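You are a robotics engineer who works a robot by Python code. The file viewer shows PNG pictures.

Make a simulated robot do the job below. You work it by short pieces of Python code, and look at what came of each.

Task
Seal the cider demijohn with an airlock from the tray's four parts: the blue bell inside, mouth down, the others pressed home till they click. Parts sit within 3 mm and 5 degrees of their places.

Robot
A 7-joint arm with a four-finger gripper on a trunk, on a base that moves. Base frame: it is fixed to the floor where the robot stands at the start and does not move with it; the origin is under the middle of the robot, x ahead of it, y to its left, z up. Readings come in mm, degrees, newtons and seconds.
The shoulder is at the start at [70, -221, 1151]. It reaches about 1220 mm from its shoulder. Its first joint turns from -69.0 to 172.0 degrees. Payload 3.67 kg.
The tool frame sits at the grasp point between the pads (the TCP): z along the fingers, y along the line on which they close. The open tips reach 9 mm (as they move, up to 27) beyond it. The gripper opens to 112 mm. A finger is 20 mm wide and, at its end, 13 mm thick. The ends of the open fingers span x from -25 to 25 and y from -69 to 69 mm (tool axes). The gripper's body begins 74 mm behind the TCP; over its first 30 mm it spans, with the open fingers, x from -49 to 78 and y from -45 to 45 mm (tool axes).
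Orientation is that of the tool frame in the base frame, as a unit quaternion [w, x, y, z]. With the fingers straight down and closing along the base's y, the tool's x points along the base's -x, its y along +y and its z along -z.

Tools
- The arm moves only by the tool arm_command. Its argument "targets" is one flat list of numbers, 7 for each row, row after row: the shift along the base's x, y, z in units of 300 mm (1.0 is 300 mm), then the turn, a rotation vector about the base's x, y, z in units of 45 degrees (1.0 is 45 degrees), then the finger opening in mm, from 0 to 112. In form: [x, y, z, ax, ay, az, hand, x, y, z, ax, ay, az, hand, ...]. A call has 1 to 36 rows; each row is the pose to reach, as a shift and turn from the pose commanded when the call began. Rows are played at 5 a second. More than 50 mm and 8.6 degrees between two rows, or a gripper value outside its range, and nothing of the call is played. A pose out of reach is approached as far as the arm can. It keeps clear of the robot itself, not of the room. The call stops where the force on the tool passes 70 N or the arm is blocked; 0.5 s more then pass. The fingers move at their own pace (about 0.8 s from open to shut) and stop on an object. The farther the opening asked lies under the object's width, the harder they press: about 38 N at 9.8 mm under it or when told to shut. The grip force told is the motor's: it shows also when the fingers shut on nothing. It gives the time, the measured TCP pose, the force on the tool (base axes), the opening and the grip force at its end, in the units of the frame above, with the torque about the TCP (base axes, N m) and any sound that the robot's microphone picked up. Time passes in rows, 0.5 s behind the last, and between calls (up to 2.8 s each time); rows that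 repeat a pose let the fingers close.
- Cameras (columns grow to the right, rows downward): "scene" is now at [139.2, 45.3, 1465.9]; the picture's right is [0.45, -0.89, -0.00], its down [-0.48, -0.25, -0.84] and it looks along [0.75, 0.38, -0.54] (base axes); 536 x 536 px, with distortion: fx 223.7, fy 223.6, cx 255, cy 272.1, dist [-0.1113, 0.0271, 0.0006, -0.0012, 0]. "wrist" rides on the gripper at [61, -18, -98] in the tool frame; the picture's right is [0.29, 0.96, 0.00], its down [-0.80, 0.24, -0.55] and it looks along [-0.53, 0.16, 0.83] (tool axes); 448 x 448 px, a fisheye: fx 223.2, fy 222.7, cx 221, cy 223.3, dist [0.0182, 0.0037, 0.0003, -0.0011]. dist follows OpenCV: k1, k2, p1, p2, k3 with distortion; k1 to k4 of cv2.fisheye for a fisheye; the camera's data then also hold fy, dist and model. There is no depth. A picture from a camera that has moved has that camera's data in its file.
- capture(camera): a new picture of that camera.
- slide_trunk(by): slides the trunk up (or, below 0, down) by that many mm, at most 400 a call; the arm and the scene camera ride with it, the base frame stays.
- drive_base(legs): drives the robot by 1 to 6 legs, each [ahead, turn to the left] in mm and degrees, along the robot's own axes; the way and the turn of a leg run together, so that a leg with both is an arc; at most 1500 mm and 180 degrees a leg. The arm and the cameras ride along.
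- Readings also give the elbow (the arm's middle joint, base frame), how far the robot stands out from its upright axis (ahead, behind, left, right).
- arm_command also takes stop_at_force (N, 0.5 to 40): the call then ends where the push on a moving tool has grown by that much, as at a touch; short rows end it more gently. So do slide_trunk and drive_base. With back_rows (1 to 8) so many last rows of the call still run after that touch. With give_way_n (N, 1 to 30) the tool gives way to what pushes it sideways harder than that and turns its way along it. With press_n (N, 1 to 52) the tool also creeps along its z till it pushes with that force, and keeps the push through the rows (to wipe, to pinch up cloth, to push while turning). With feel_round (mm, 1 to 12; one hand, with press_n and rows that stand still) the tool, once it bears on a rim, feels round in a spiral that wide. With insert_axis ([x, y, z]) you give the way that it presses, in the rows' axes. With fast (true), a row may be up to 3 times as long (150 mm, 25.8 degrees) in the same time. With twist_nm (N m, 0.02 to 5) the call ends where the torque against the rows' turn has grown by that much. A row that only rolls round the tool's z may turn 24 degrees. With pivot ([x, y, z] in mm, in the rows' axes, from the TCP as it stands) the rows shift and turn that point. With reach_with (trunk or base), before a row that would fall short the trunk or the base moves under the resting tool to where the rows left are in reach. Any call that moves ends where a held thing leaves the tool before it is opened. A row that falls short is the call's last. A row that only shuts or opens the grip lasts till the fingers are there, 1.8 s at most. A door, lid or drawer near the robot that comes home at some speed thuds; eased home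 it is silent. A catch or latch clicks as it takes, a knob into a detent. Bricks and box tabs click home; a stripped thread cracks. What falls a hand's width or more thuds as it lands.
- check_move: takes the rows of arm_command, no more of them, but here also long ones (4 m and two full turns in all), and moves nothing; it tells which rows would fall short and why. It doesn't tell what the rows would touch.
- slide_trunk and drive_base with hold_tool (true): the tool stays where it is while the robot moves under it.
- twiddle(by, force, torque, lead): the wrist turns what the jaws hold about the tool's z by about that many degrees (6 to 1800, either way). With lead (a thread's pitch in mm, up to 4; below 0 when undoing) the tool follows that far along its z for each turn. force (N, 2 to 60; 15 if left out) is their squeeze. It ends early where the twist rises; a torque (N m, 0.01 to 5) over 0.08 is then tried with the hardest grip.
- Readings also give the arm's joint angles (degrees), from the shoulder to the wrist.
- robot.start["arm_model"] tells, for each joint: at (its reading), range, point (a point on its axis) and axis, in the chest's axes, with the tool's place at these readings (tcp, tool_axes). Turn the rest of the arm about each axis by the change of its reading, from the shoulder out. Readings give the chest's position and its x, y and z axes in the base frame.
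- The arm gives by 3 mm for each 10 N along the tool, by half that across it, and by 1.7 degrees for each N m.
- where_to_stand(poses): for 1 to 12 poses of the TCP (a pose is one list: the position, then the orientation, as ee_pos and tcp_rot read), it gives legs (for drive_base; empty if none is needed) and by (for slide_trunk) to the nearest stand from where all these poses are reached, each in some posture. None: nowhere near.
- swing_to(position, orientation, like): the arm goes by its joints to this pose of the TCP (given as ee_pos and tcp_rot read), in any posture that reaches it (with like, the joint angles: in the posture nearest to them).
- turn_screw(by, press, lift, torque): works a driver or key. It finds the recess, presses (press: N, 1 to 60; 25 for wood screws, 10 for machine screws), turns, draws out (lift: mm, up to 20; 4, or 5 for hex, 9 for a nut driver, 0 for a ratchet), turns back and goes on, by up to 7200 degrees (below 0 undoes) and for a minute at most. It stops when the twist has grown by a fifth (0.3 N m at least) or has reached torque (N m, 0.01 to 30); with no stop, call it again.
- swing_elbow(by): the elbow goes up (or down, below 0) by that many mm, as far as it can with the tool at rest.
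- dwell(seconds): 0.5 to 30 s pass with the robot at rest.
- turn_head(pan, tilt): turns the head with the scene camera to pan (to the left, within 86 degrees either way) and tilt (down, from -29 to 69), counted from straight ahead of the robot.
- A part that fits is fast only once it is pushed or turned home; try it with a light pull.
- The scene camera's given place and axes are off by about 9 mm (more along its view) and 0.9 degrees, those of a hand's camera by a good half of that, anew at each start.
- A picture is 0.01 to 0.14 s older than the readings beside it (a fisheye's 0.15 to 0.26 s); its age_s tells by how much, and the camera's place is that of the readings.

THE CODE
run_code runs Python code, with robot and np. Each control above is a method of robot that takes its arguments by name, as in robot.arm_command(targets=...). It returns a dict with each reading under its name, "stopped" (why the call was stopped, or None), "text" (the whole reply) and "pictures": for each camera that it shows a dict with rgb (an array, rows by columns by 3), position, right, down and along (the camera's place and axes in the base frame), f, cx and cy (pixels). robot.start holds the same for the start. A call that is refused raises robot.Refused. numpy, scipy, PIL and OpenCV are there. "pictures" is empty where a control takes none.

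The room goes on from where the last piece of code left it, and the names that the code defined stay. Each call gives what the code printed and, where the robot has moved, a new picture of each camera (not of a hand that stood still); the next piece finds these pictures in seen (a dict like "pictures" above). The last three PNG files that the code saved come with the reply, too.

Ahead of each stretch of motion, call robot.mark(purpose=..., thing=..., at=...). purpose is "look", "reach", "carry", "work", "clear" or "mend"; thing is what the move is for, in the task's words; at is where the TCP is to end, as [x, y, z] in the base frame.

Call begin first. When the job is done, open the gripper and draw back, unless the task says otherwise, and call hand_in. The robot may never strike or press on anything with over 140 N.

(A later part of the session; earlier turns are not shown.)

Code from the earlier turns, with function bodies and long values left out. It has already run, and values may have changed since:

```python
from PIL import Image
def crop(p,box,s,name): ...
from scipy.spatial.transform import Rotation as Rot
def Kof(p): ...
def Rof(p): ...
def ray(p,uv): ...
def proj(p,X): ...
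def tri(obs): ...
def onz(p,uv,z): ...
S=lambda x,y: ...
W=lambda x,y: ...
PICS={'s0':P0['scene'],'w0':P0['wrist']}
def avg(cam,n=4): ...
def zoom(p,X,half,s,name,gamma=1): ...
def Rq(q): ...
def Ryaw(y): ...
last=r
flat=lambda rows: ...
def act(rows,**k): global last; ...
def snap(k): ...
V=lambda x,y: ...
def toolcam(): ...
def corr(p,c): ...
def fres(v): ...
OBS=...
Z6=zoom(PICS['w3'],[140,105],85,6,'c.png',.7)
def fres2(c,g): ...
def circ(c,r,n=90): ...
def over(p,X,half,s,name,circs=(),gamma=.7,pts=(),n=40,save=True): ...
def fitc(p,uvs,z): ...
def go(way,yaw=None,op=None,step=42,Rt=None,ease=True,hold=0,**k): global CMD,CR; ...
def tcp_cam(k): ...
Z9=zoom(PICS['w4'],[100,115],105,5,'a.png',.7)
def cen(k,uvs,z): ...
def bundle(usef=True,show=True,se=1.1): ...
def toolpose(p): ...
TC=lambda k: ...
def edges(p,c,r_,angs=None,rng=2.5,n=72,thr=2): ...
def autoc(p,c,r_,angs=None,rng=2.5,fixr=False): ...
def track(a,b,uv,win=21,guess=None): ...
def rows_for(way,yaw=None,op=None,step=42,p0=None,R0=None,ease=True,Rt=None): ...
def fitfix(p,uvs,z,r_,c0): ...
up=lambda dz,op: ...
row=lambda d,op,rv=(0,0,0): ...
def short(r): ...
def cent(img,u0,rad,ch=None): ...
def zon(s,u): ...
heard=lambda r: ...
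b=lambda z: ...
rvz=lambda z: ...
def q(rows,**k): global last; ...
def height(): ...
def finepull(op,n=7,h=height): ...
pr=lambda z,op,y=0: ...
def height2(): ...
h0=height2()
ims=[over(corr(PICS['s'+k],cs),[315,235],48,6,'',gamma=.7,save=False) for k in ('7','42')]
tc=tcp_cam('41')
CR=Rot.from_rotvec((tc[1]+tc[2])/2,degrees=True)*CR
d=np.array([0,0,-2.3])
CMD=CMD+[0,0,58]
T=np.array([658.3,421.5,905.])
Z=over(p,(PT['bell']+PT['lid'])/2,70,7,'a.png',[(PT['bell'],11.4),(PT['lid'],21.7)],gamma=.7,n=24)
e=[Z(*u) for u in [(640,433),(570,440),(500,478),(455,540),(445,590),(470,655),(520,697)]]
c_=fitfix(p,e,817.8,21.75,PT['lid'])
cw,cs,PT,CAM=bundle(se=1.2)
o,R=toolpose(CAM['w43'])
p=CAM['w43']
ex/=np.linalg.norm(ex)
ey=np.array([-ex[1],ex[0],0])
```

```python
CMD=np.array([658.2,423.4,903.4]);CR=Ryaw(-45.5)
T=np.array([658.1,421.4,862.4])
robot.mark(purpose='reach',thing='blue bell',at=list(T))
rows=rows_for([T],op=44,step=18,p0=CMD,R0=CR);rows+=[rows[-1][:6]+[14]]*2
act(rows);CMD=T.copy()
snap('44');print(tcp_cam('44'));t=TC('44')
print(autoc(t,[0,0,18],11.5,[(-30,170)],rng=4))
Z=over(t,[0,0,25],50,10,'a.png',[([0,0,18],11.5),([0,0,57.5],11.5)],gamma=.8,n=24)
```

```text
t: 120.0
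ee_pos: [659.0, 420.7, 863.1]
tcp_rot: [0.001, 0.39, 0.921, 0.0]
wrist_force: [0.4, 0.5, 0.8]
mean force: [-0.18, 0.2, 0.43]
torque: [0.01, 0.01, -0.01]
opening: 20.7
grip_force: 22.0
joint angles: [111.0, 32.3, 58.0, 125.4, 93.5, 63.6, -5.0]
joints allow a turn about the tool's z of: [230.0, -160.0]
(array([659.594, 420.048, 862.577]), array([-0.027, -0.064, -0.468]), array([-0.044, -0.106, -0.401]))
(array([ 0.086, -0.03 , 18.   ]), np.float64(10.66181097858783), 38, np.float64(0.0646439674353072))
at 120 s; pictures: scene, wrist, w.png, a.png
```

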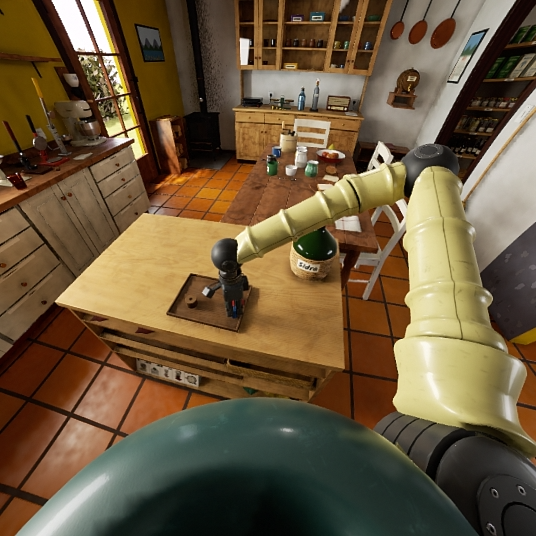

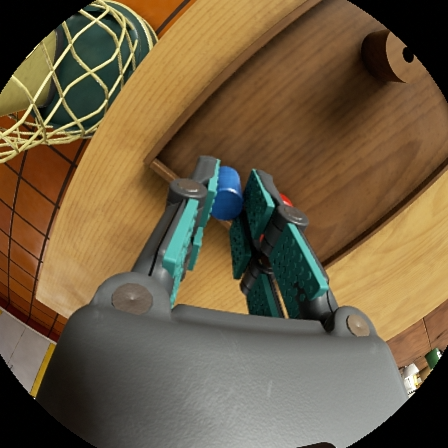

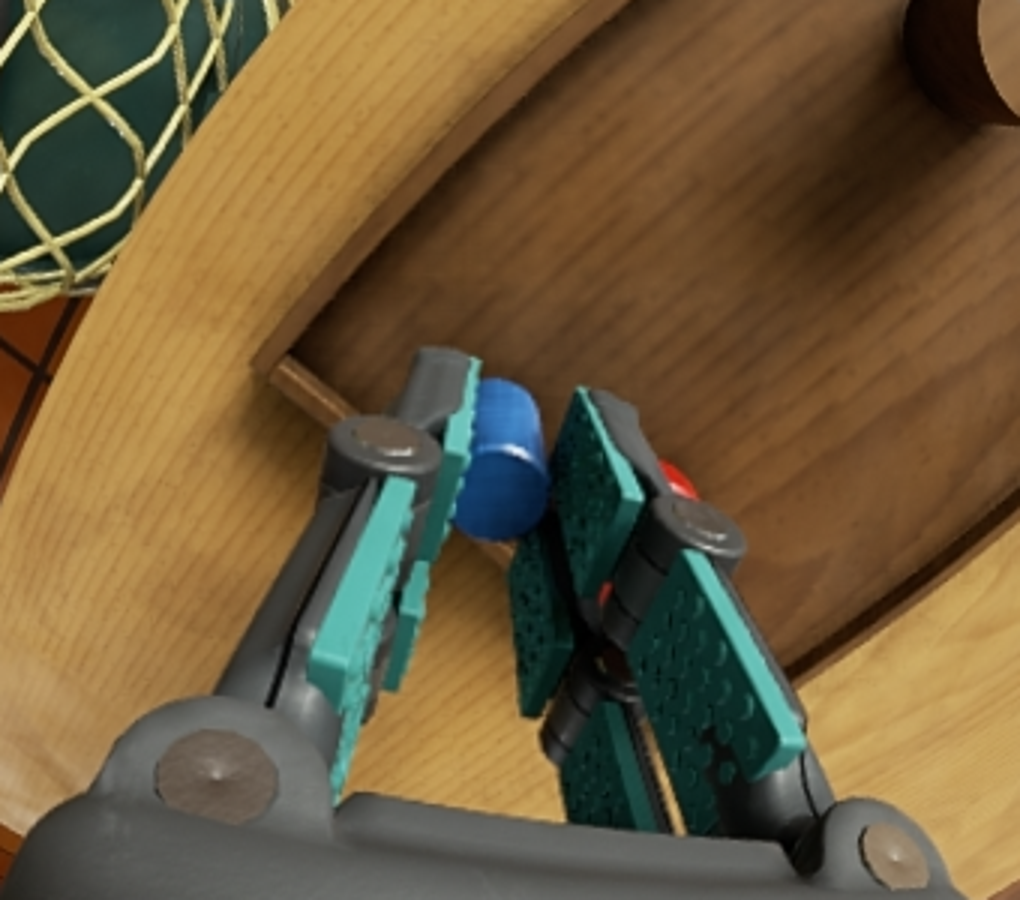

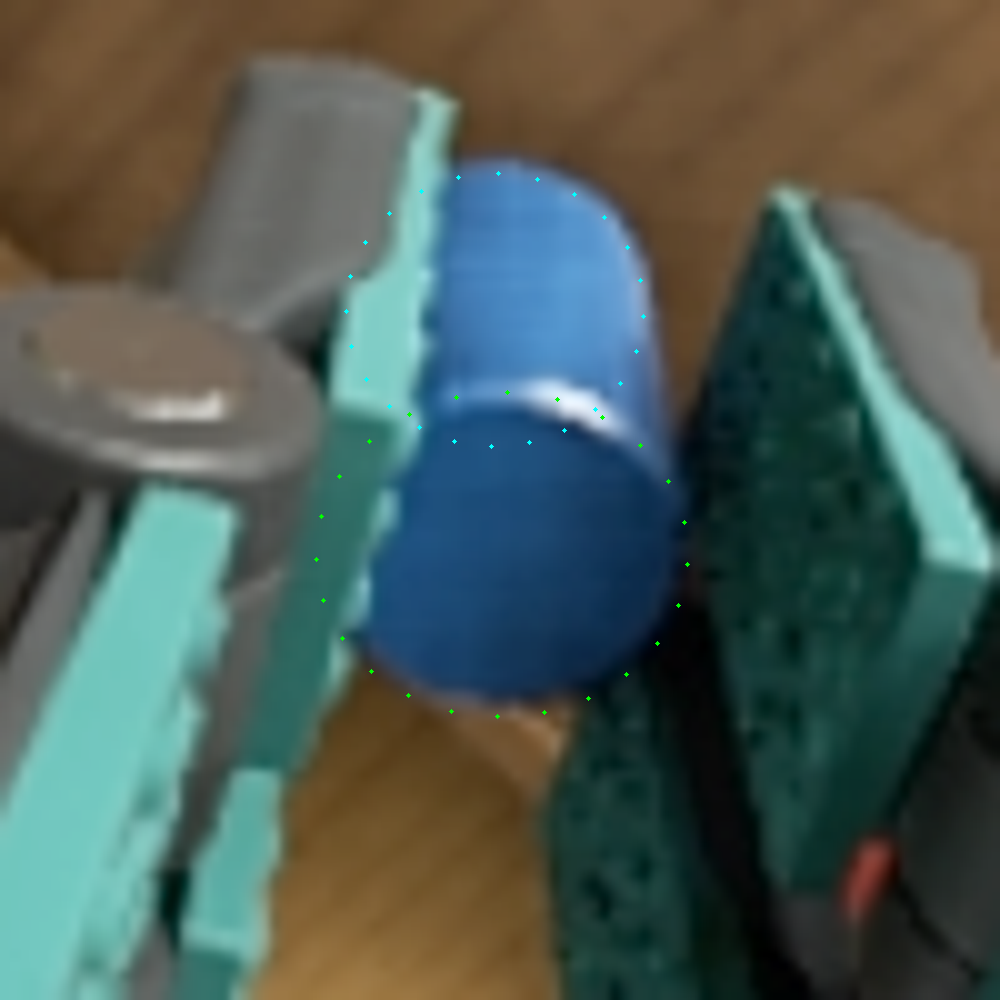

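```python
CR=Ryaw(-45.9)
T=np.array([1016.3,282.3,1202.])
robot.mark(purpose='carry',thing='blue bell',at=list(T))
go([[659,421,1040],[860,340,1240],[1014,284,1240],T],yaw=-74,op=14,step=47)
snap('45');print(tcp_cam('45'));t=TC('45');zt=tcp_cam('45')[0][2]
print(autoc(t,[0,0,zt-1129.5],18.2,[(-60,60)],rng=4,fixr=True),autoc(t,[0,0,59.5],11.5,[(-30,60)],rng=3,fixr=True),autoc(t,[0,0,zt-925.3],85,[(280,80)],rng=4))
Z=over(t,[0,0,60],45,11,'a.png',[([0,0,zt-1129.5],18.2),([0,0,59.5],11.5),([0,0,zt-1069.5],20)],gamma=.9,n=24)
Zs=over(corr(PICS['s45'],cs),[324,195],26,16,'b.png',[([1017,282,1127.5],18.2),([1017,282,1067.5],18.2)],n=12)
```

```text
t: 123.9
ee_pos: [1016.3, 281.0, 1202.9]
tcp_rot: [0.0, 0.601, 0.799, 0.001]
wrist_force: [0.3, 0.4, 0.8]
torque: [0.01, 0.0, 0.03]
opening: 19.8
grip_force: 19.1
joint angles: [131.7, 55.2, 62.9, 94.1, 113.0, 96.8, -29.5]
joints allow a turn about the tool's z of: [230.0, -140.0]
(array([1016.955,  280.071, 1202.963]), array([ 0.117, -0.12 ,  0.149]), array([ 0.092, -0.069,  0.1  ]))
(array([-1.339,  2.805, 73.463]), np.float64(18.2), 21, np.float64(0.6343134161281707)) (array([-0.295,  0.573, 59.5  ]), np.float64(11.5), 19, np.float64(0.06727844126634874)) (array([  0.835,  -0.383, 277.663]), np.float64(84.03556785381132), 33, np.float64(0.1484732926051251))
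at 124 s; pictures: scene, wrist, w.png, a.png, b.png
```

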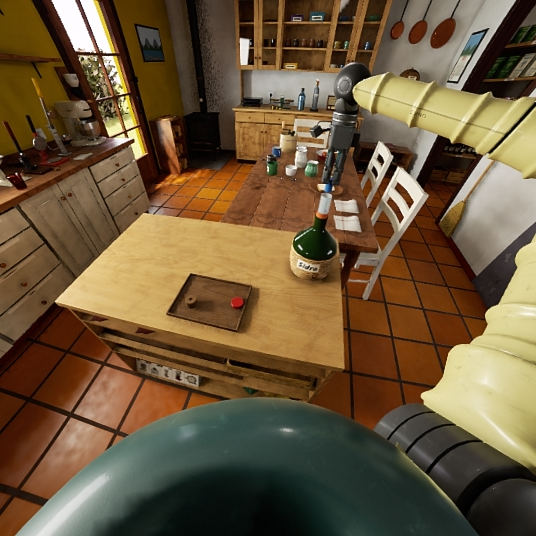

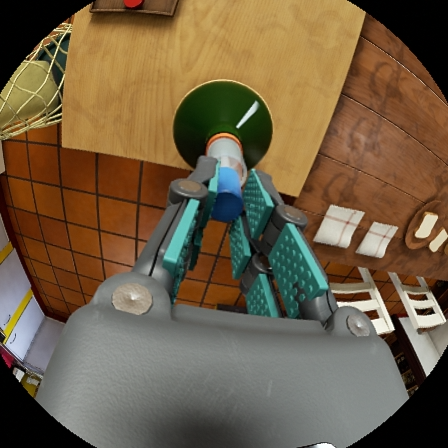

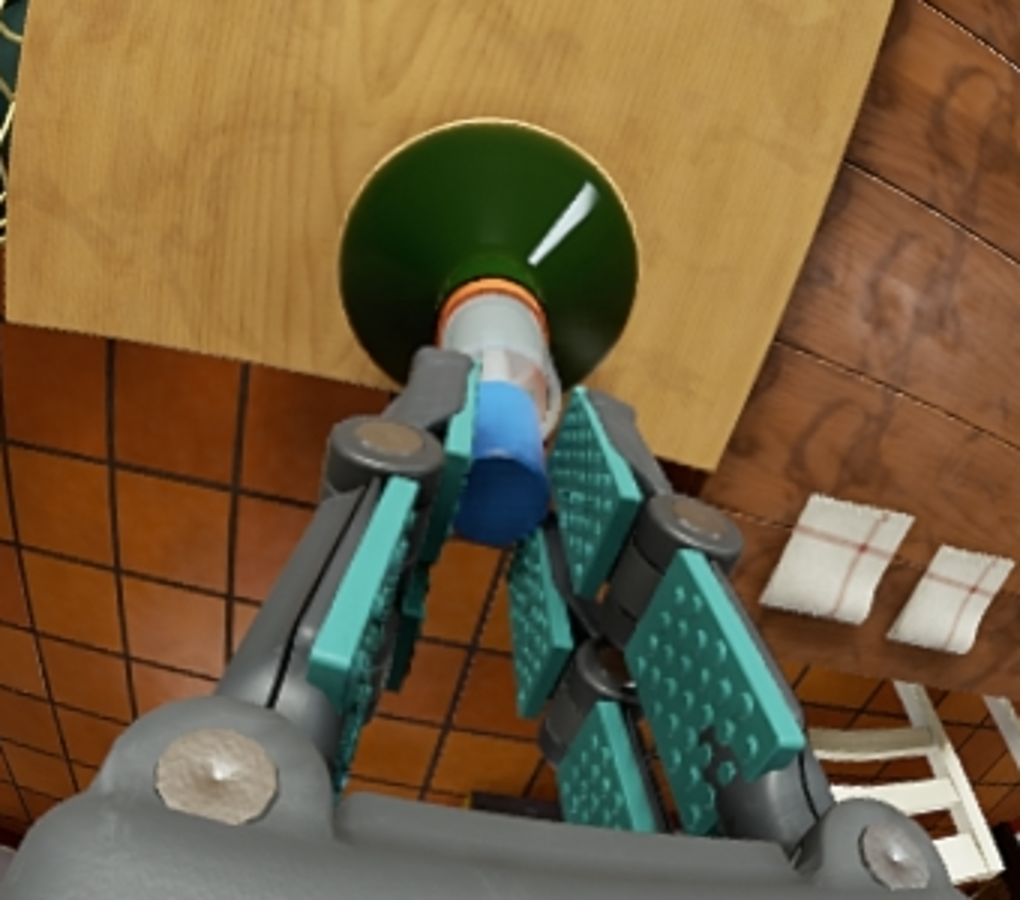

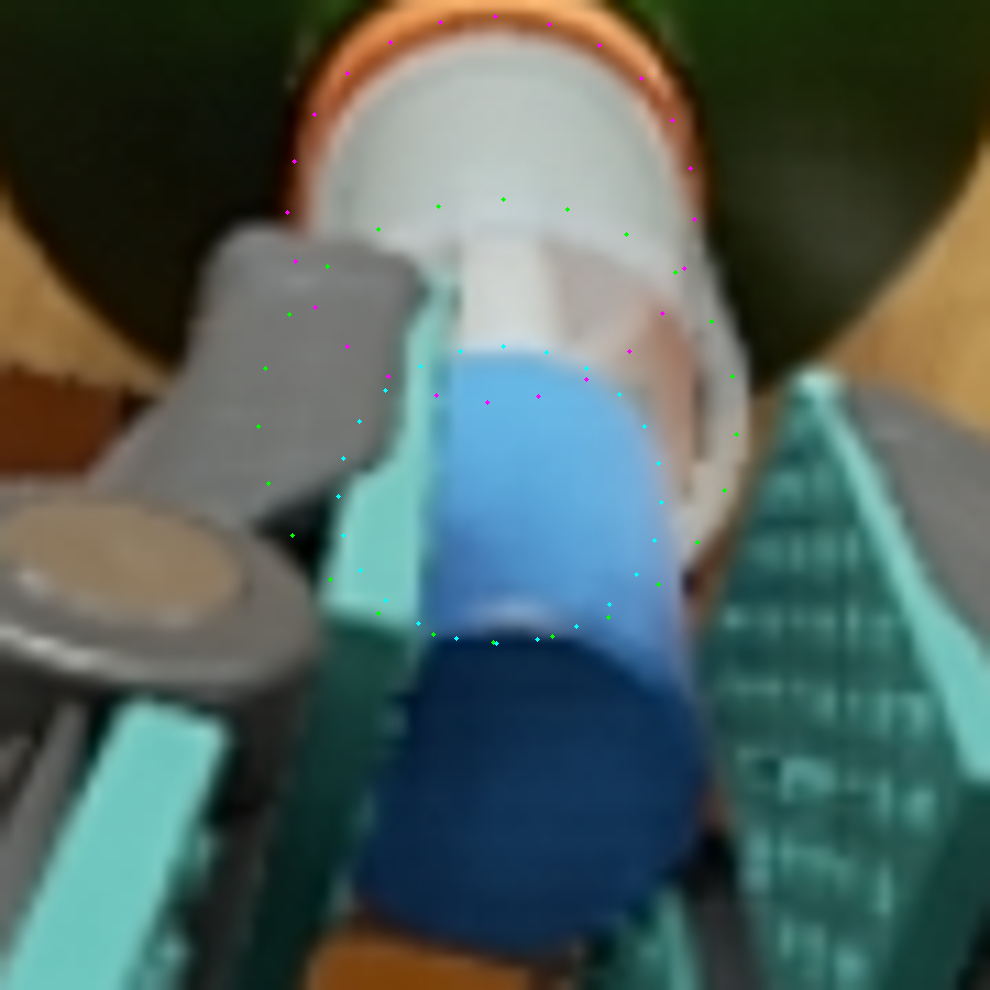

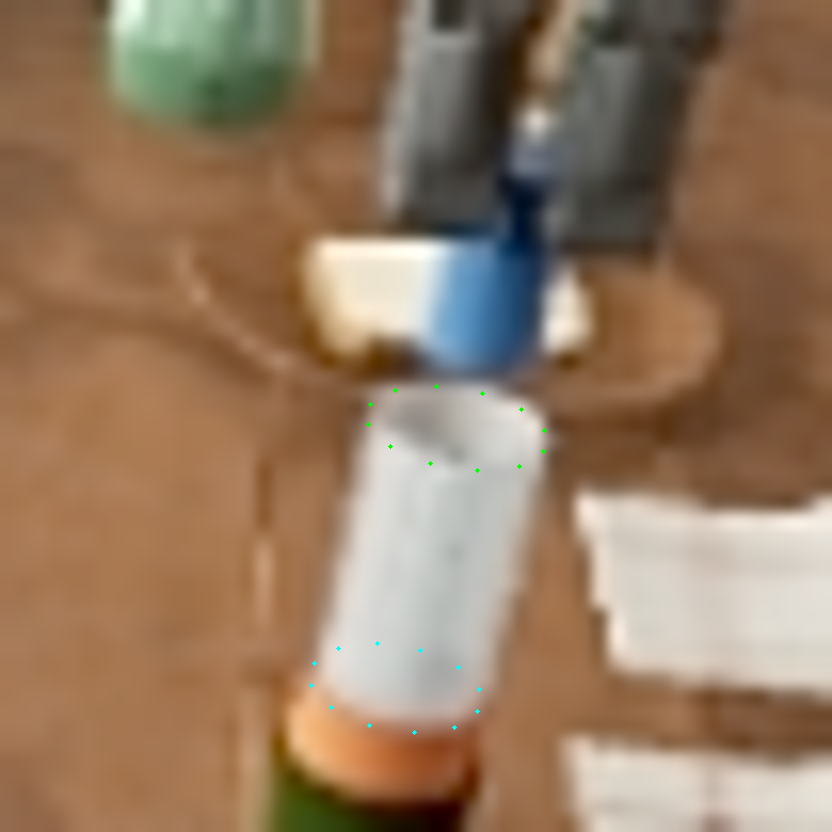

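```python
d=CR.apply([.3,.3,0])
robot.mark(purpose='carry',thing='blue bell',at=[1016.7,281.5,1158.5])
r=q([row(d+[0,0,-z],14) for z in (4,9,14,19,24,29,34,38,41,43,44)],stop_at_force=4)
CMD=CMD+d+[0,0,-44]
if last['ee_pos'][2]<1162:
    robot.mark(purpose='clear',thing='blue bell',at=[1016.7,281.5,1158.5])
    r=q([row([0,0,0],27),row([0,0,0],56)])
snap('46');print(tcp_cam('46'));t=TC('46');zt=tcp_cam('46')[0][2]
Z=over(t,[0,0,40],45,11,'a.png',[([0,0,zt-1129.5],18.2),([0,0,zt-1124],11.5)],gamma=.8,n=24)
Zs=over(corr(PICS['s46'],cs),[324,200],22,20,'b.png',n=12)
```

```text
126.4 [1018.3, 280.9, 1156.9] F [1.0, 0.1, 0.7] None M [-0.01, -0.01, 0.0] tilt [ 0.02 -0.16  0.1 ] None
127.5 [1017.4, 282.0, 1157.3] F [0.7, 0.2, -0.1] [0.04, 0.07, 0.8] M [0.03, 0.02, 0.0] tilt [0.07 0.09 0.17] None
(array([1017.39 ,  281.439, 1157.752]), array([0.106, 0.082, 0.13 ]), array([0.069, 0.091, 0.169]))
at 127 s; pictures: scene, wrist, w.png, a.png, b.png
```

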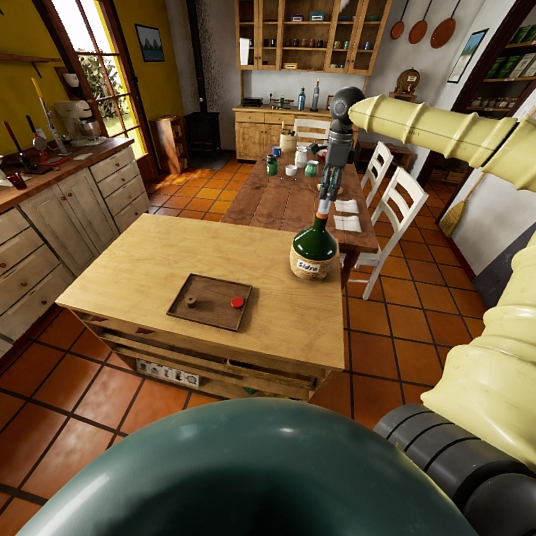

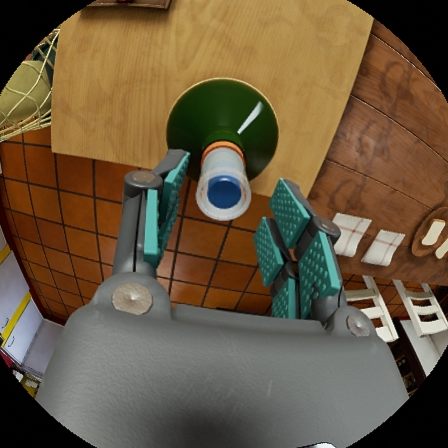

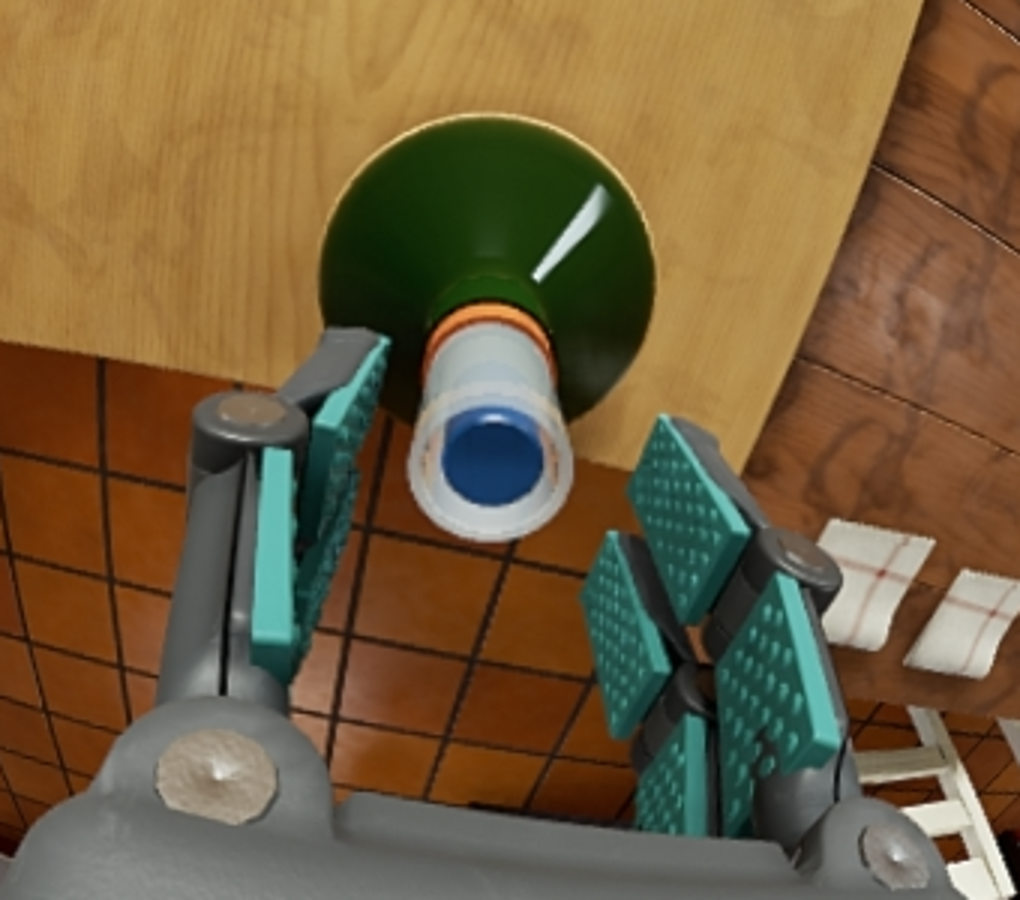

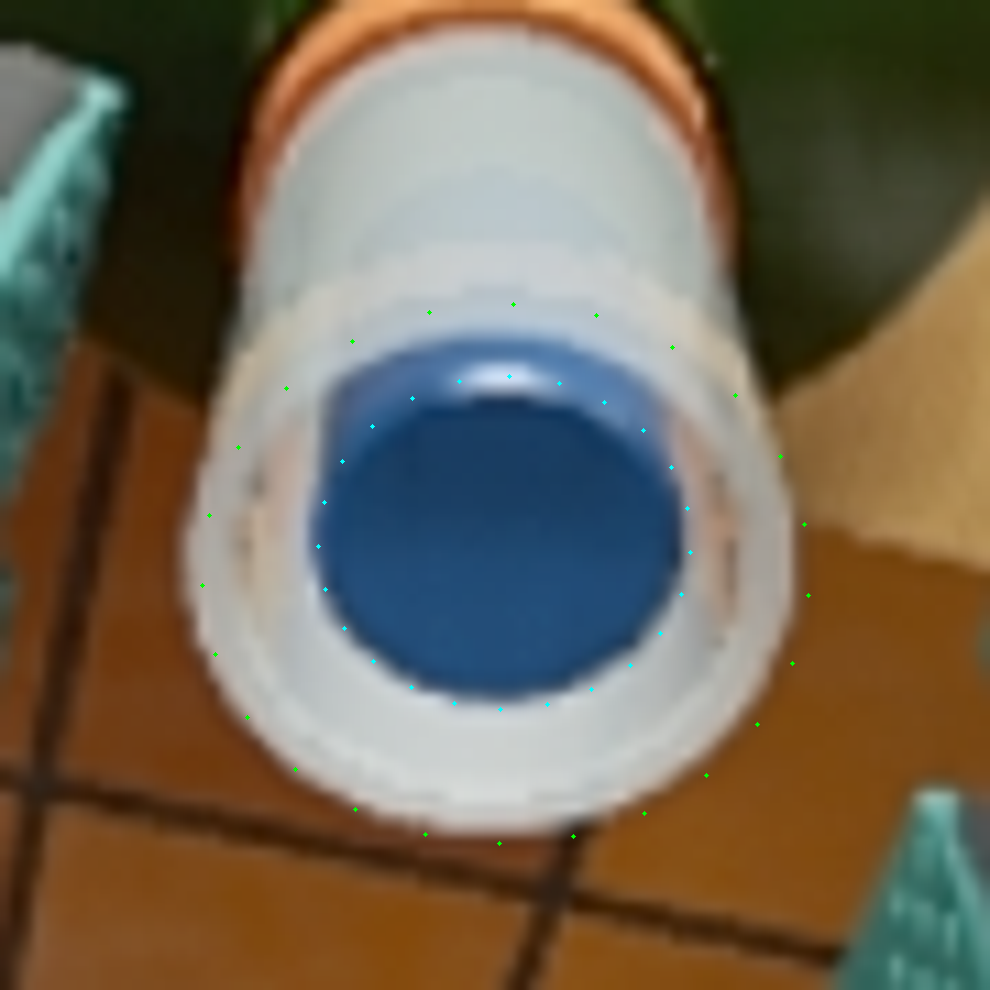

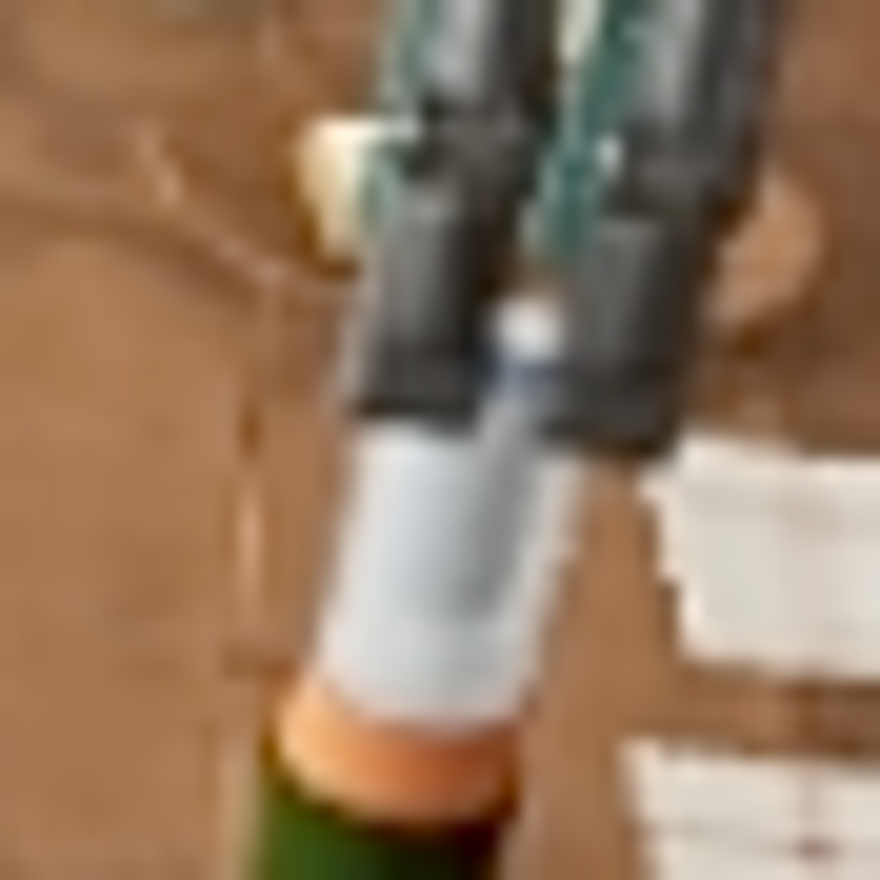

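```python
a=autoc(t,[0,0,zt-1129.5],18.2,[(50,270)],rng=2.5);print('rim',a)
print('bell',autoc(t,[0,0,zt-1124],11.3,[(50,270)],rng=2.5),'bell foot',fitfix(t,[Z(*u) for u in [(400,205),(445,172),(500,162),(560,178),(610,220)]],zt-1084,11.5,[0,0]),'cup foot',autoc(t,[0,0,zt-1072.5],18.2,[(-80,50)],rng=2.5,fixr=True))
o,R=toolpose(corr(PICS['w46'],cw));print(o+R@a[0])
CMD=np.array([1017.3,281.7,1157.7])
T=np.array([*(PT['lid']+2.2*ey)[:2],862.])
robot.mark(purpose='reach',thing='red lid',at=list(T))
go([[1014,283,1200],[760,415,1060],[T[0],T[1],940],T],yaw=-74.1,op=58,step=47)
snap('47');print(tcp_cam('47'))
p=corr(PICS['w47'],cw)
Z=over(p,PT['lid'],70,7,'a.png',[(PT['lid'],21.7)],gamma=.6,n=24,pts=[PT['tray1']+ex*a_+ey*b_ for a_ in (80,105,130) for b_ in (0,6.3)])
```

```text
rim (array([ 0.573, -1.118, 28.252]), np.float64(18.185522877622525), 45, np.float64(0.07638540695416474))
bell (array([ 0.401, -0.555, 33.752]), np.float64(11.494316376698322), 45, np.float64(0.07756411507829597)) bell foot (array([ 0.623, -0.335]), array([-0.42,  0.17,  0.31,  0.06, -0.33])) cup foot (array([ 1.228, -1.409, 85.252]), np.float64(18.2), 27, np.float64(0.08876570522075866))
[1016.116  281.731 1129.502]
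t: 130.8
ee_pos: [704.7, 438.9, 862.8]
tcp_rot: [0.003, 0.601, 0.799, -0.001]
wrist_force: [-0.3, -0.4, 0.2]
torque: [-0.01, 0.06, -0.02]
opening: 59.4
grip_force: 0.0
joint angles: [111.2, 33.1, 57.0, 120.3, 95.7, 63.7, 16.4]
joints allow a turn about the tool's z of: [200.0, -180.0]
(array([704.243, 437.456, 863.795]), array([-0.206, -0.168,  0.149]), array([-0.299, -0.205,  0.2  ]))
at 131 s; pictures: scene, wrist, w.png, a.png
```

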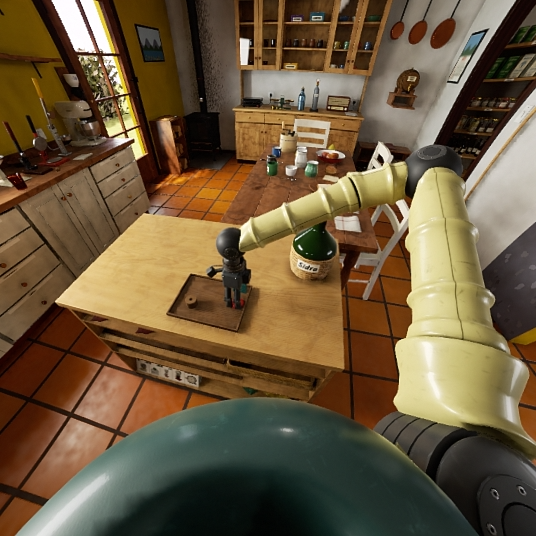

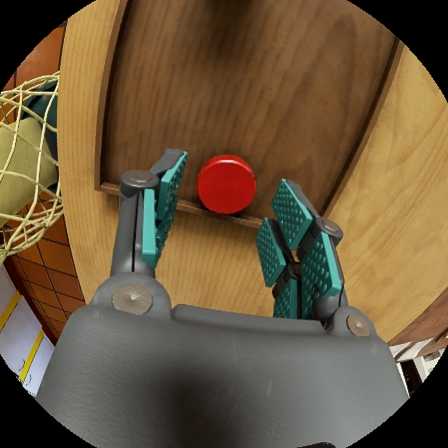

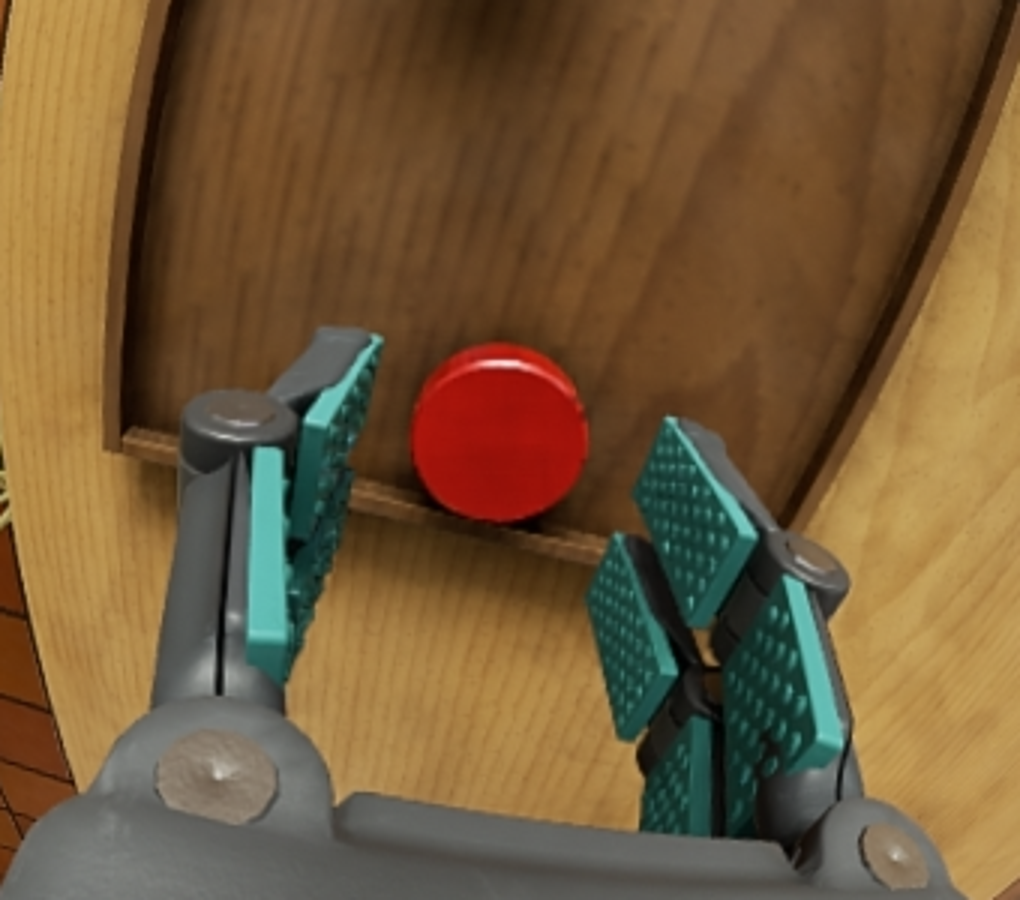

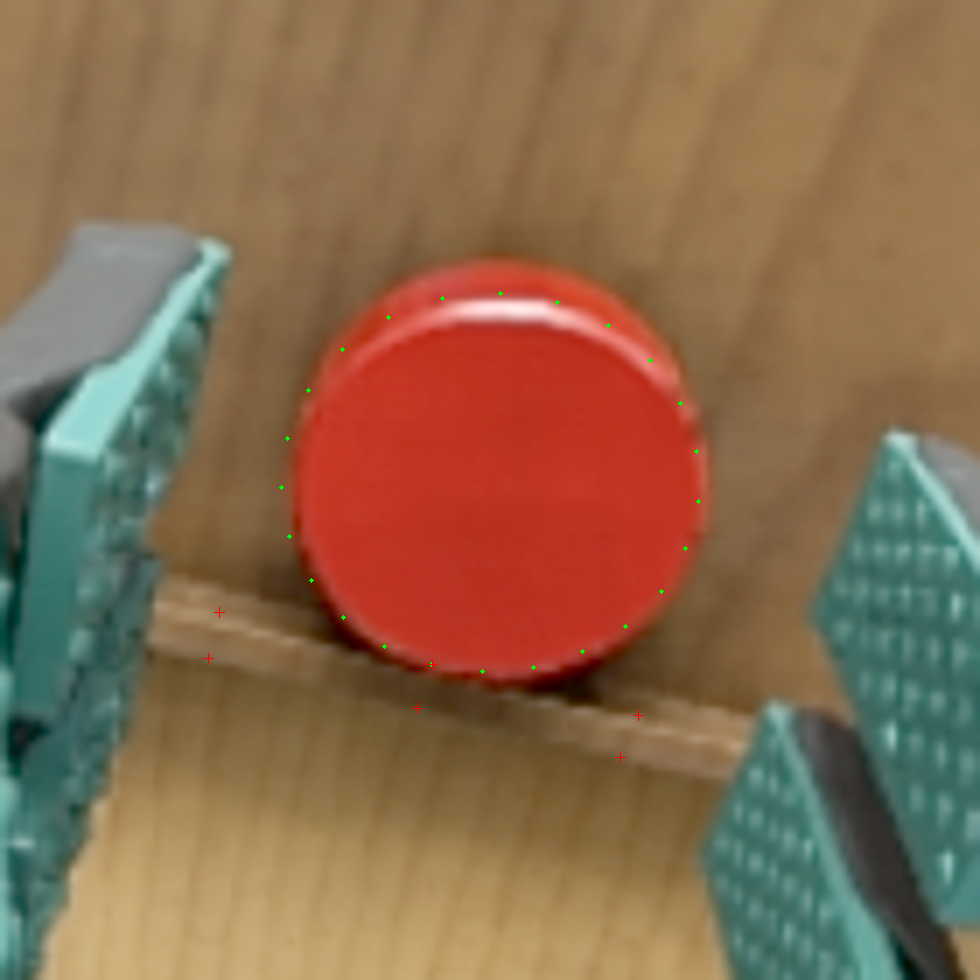

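```python
t=TC('47')
o=autoc(p,PT['lid']+[1,-1,0],21.6);print(o);OBS['lid'].append(('w47',tuple(proj(p,o[0]))))
OBS['tray1'].append(('w47',V(102,450)))
cw2,cs2,PT2,CAM2=bundle(se=1.2,show=False);print(cw2,PT2['lid'],PT2['tray1'])
cw,cs,PT,CAM=cw2,cs2,PT2,CAM2;t=TC('47')
o,R=toolpose(CAM['w47']);L=R.T@(PT['lid']-o);print('tool',o,'lid in tool',L)
for z in (L[2]-1,L[2],L[2]+1):
    print(autoc(t,[L[0],L[1],z],21.6)[:2],'wall top inner/outer',onz(t,np.array([Z(170,602),Z(720,742),Z(170,648),Z(700,777)]),z+5.7)[:,:2].round(1).tolist(),'wall foot',onz(t,np.array([Z(180,575),Z(730,708)]),z+13.4)[:,0])
print(autoc(t,[L[0],L[1],L[2]+13.4],21.8,[(-60,30)],fixr=True))
```

```text
(array([705.692, 437.549, 818.187]), np.float64(21.76351503388803), 70, np.float64(0.12736371058414875))
[-1.429 -0.842 -5.252 -0.075 -0.472  0.694] [704.856 437.665 818.215] [612.703 378.996 812.749]
tool [703.68  437.285 863.046] lid in tool [ 0.228  1.161 44.832]
(array([ 0.652,  1.103, 43.832]), np.float64(21.45404970894446)) wall top inner/outer [[-23.8, -29.9], [-24.6, 35.7], [-29.6, -28.8], [-29.9, 35.2]] wall foot [-24.369 -24.04 ]
(array([ 0.224,  1.267, 44.832]), np.float64(21.593135347807358)) wall top inner/outer [[-24.3, -30.0], [-25.1, 36.1], [-30.2, -28.9], [-30.5, 35.6]] wall foot [-24.923 -24.592]
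(array([-0.218,  1.408, 45.832]), np.float64(21.746372719343217)) wall top inner/outer [[-24.9, -30.0], [-25.7, 36.4], [-30.9, -28.9], [-31.2, 35.9]] wall foot [-25.477 -25.144]
(array([-0.139,  1.332, 58.232]), np.float64(21.8), 19, np.float64(0.072624971147361))
at 131 s; pictures: none, as the robot has not moved
```

```python
d=CR.apply([1.8,1.1,0]);rv=(.2,.15,-.15)
robot.mark(purpose='reach',thing='red lid',at=[704.4,439.4,834.5])
r=q([row(d+[0,0,-z],54,rv) for z in (4,9,14,18,21,24,26.5,28,28.4)],stop_at_force=3)
snap('48');t=TC('48');print(tcp_cam('48'))
for z in (16,17,18): print(autoc(t,[-1.7,0,z],21.6,rng=3)[:2])
```

```text
132.8 [703.8, 441.6, 835.6] F [0.7, -0.6, -0.9] None M [-0.03, 0.01, -0.01] tilt [ 0.16  0.02 -0.21] None
(array([705.331, 441.253, 835.483]), array([ 0.08 ,  0.069, -0.176]), array([ 0.16 ,  0.022, -0.213]))
(array([-2.424, -1.535, 16.   ]), np.float64(21.344318682345815))
(array([-2.993, -1.381, 17.   ]), np.float64(21.527469188970215))
(array([-3.556, -1.213, 18.   ]), np.float64(21.703481655884))
at 133 s; pictures: scene, wrist, w.png
```

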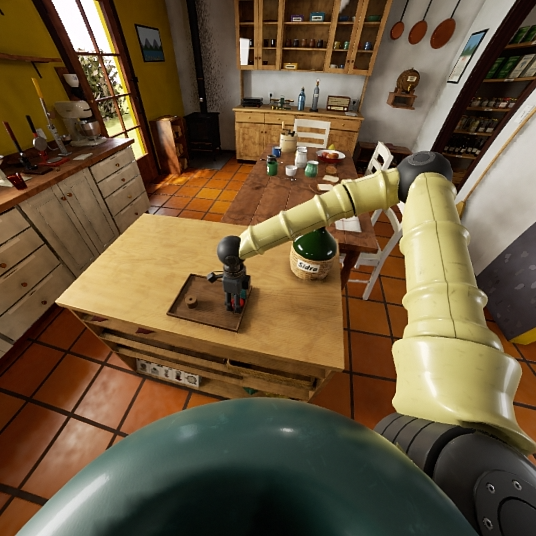

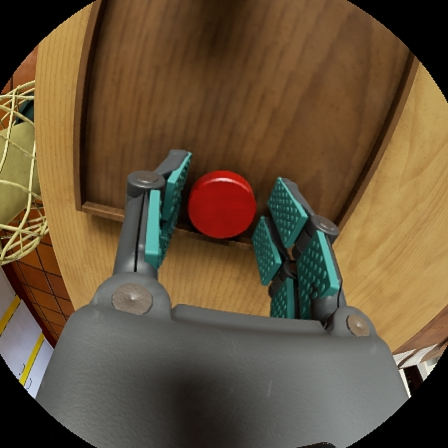

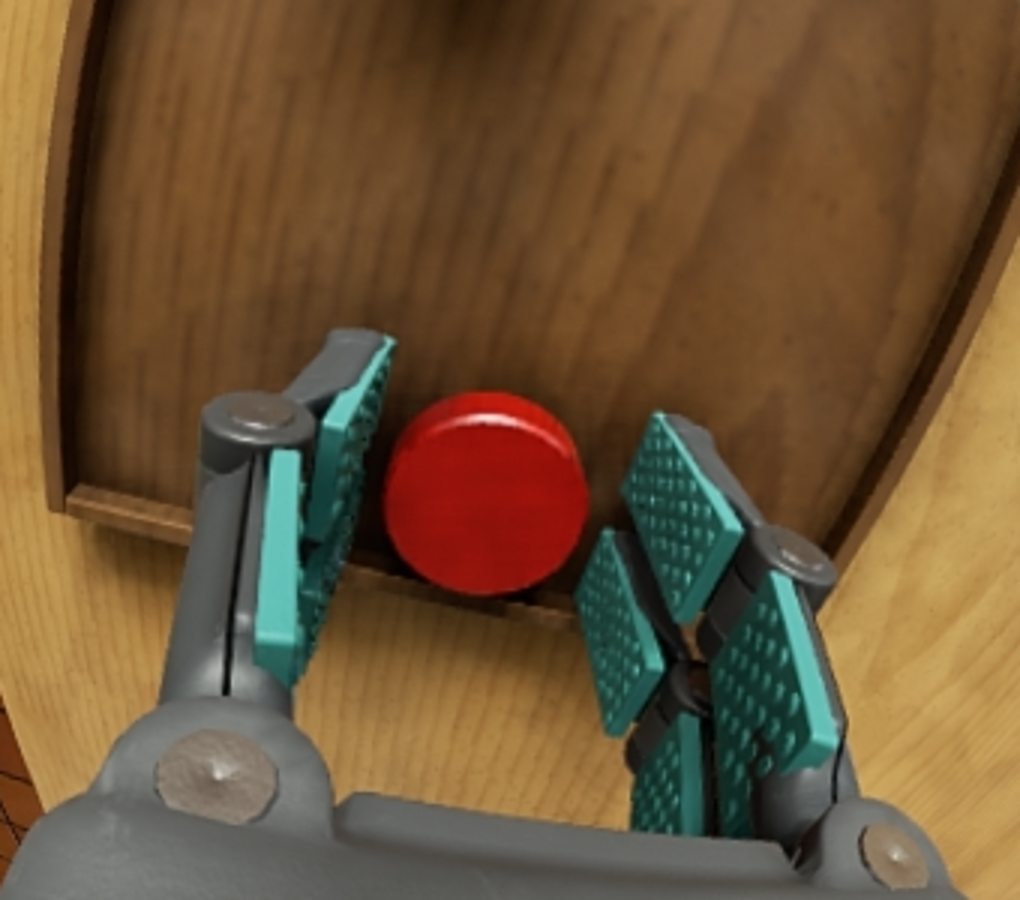

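```python
d=CR.apply([-2.2,-1.1,.6])
r=q([row(d,50),row(d,47),row(d,26),row(d,26)]);print(r['opening'],r['grip_force'])
snap('49');t=TC('49');print(tcp_cam('49'))
for z in (16,17): print(autoc(t,[-1,0,z],21.6,[(-50,230)],rng=3)[:2])
Z=over(t,[0,0,20],55,9,'a.png',[([0,0,16.5],21.6),([0,0,30],21.8)],gamma=.7,n=24)
```

```text
134.0 [704.0, 438.5, 834.9] F [0.5, -0.1, -0.4] [0.08, 0.06, 0.11] M [0.01, -0.03, 0.0] tilt [ 0.16  0.02 -0.21] None
42.3 37.9
(array([703.44 , 438.397, 834.96 ]), array([ 0.103,  0.243, -0.168]), array([ 0.16 ,  0.022, -0.213]))
(array([-1.036, -0.25 , 16.   ]), np.float64(21.841036251350413))
(array([-1.585, -0.07 , 17.   ]), np.float64(22.022367587747713))
at 134 s; pictures: scene, wrist, w.png, a.png
```

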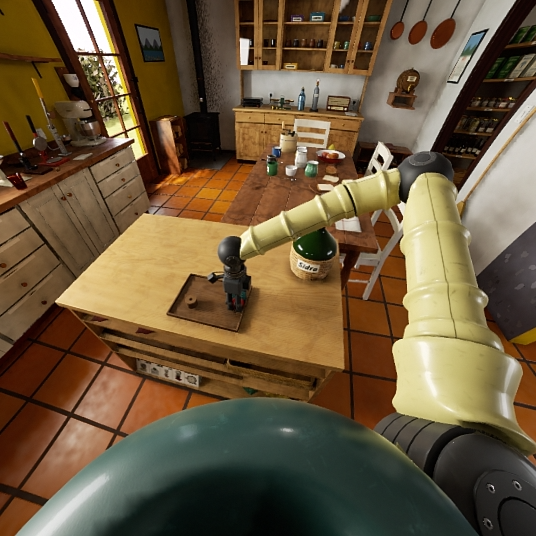

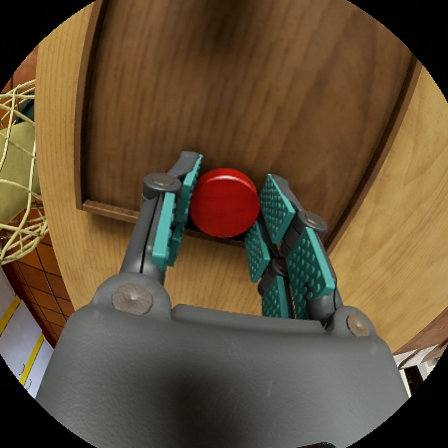

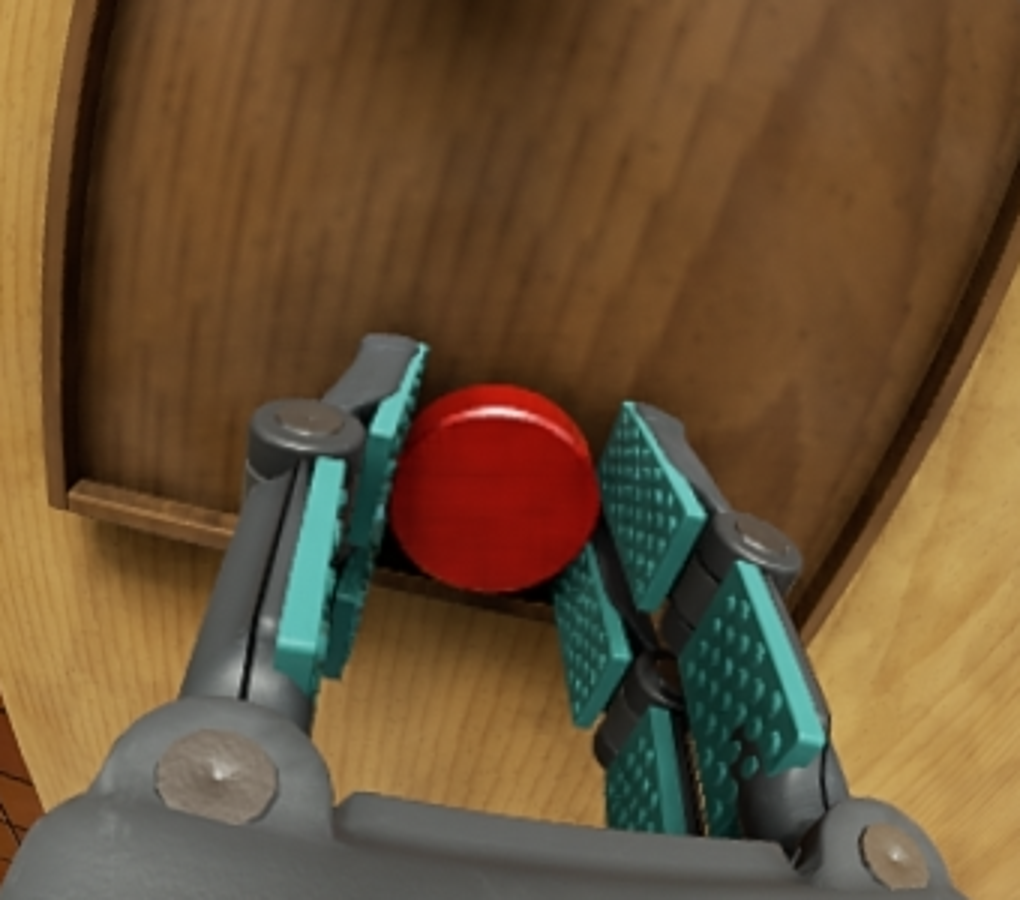

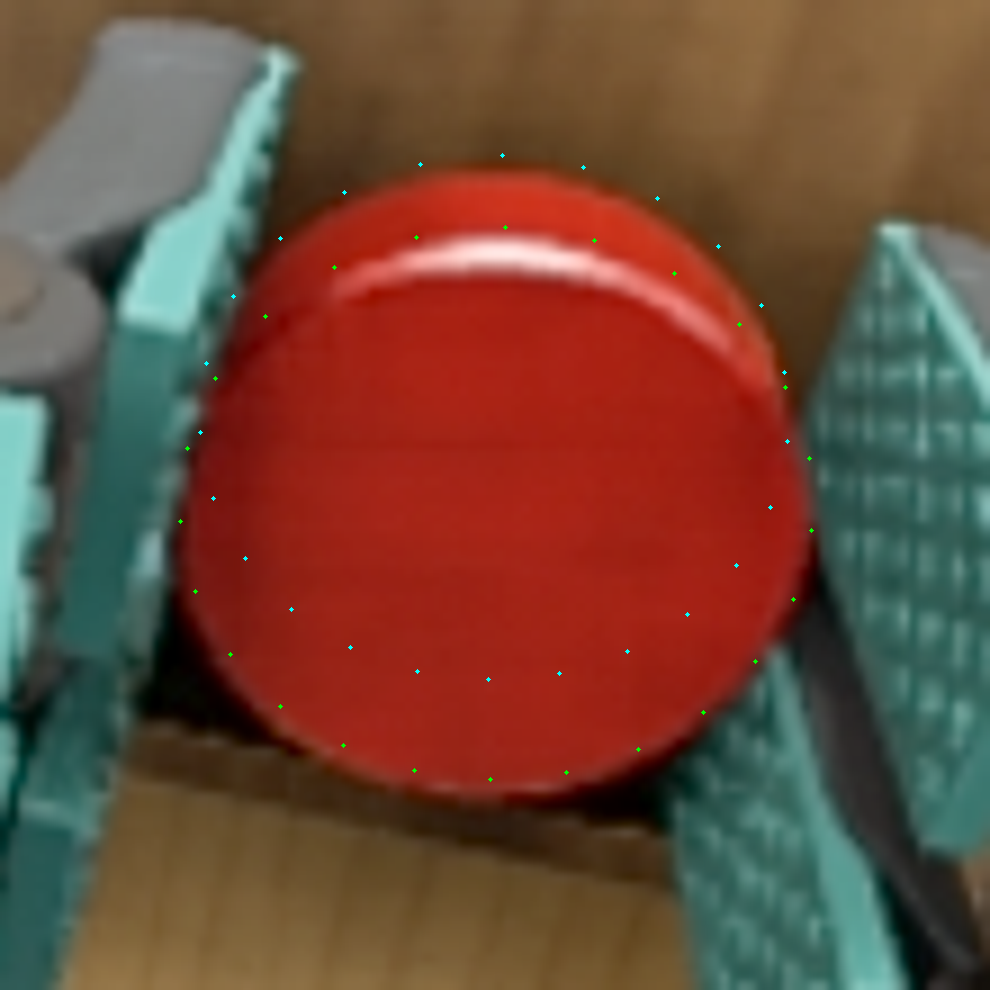

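```python
CMD=np.array([703.9,438.5,834.6]);CR=Rot.from_rotvec([.1,.1,-.2],degrees=True)*CR
T=np.array([1016.4,282.8,1182.])
robot.mark(purpose='carry',thing='red lid',at=list(T))
go([[701,448,1040],[870,350,1220],[1014,284,1220],T],yaw=-102,op=26,step=47)
snap('50');print(tcp_cam('50'));t=TC('50');zt=(tcp_cam('50')[0][2]+last['ee_pos'][2])/2
print('lid',autoc(t,[-1,0,16.4],21.7,[(60,230)],rng=3)[:2],autoc(t,[-1,0,29.8],21.8,[(-60,30)],rng=3,fixr=True))
print('cupfoot',autoc(t,[0,0,zt-1072.5],18.2,[(-80,50)],rng=3,fixr=True),'shoulder',autoc(t,[0,0,zt-925.3],85,[(280,80)],rng=4))
Z=over(t,[0,0,45],48,10,'a.png',[([0,0,zt-1129.5],18.2),([0,0,zt-1129.5],15.4),([0,0,zt-1072.5],18.2)],gamma=1.0,n=24)
Zs=over(corr(PICS['s50'],cs),[324,195],26,16,'b.png',n=12)
```

```text
t: 137.9
ee_pos: [1017.6, 282.6, 1180.7]
tcp_rot: [-0.001, 0.776, 0.63, -0.001]
wrist_force: [0.6, -0.1, 0.1]
torque: [0.02, -0.01, 0.02]
opening: 42.3
grip_force: 37.2
joint angles: [132.0, 55.1, 60.1, 95.1, 113.2, 94.0, -1.6]
joints allow a turn about the tool's z of: [210.0, -170.0]
(array([1017.421,  282.745, 1180.933]), array([0.051, 0.112, 0.084]), array([0.017, 0.161, 0.143]))
lid (array([-1.16 , -0.045, 16.4  ]), np.float64(21.756813450000386)) (array([-1.314,  0.137, 29.8  ]), np.float64(21.8), 19, np.float64(0.16228434535107006))
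cupfoot (array([ -1.089,  -0.029, 108.317]), np.float64(18.2), 26, np.float64(0.08728000599213459)) shoulder (array([ -1.21 ,   0.071, 255.517]), np.float64(84.02276712454814), 33, np.float64(0.15544734434439533))
at 138 s; pictures: scene, wrist, w.png, a.png, b.png
```

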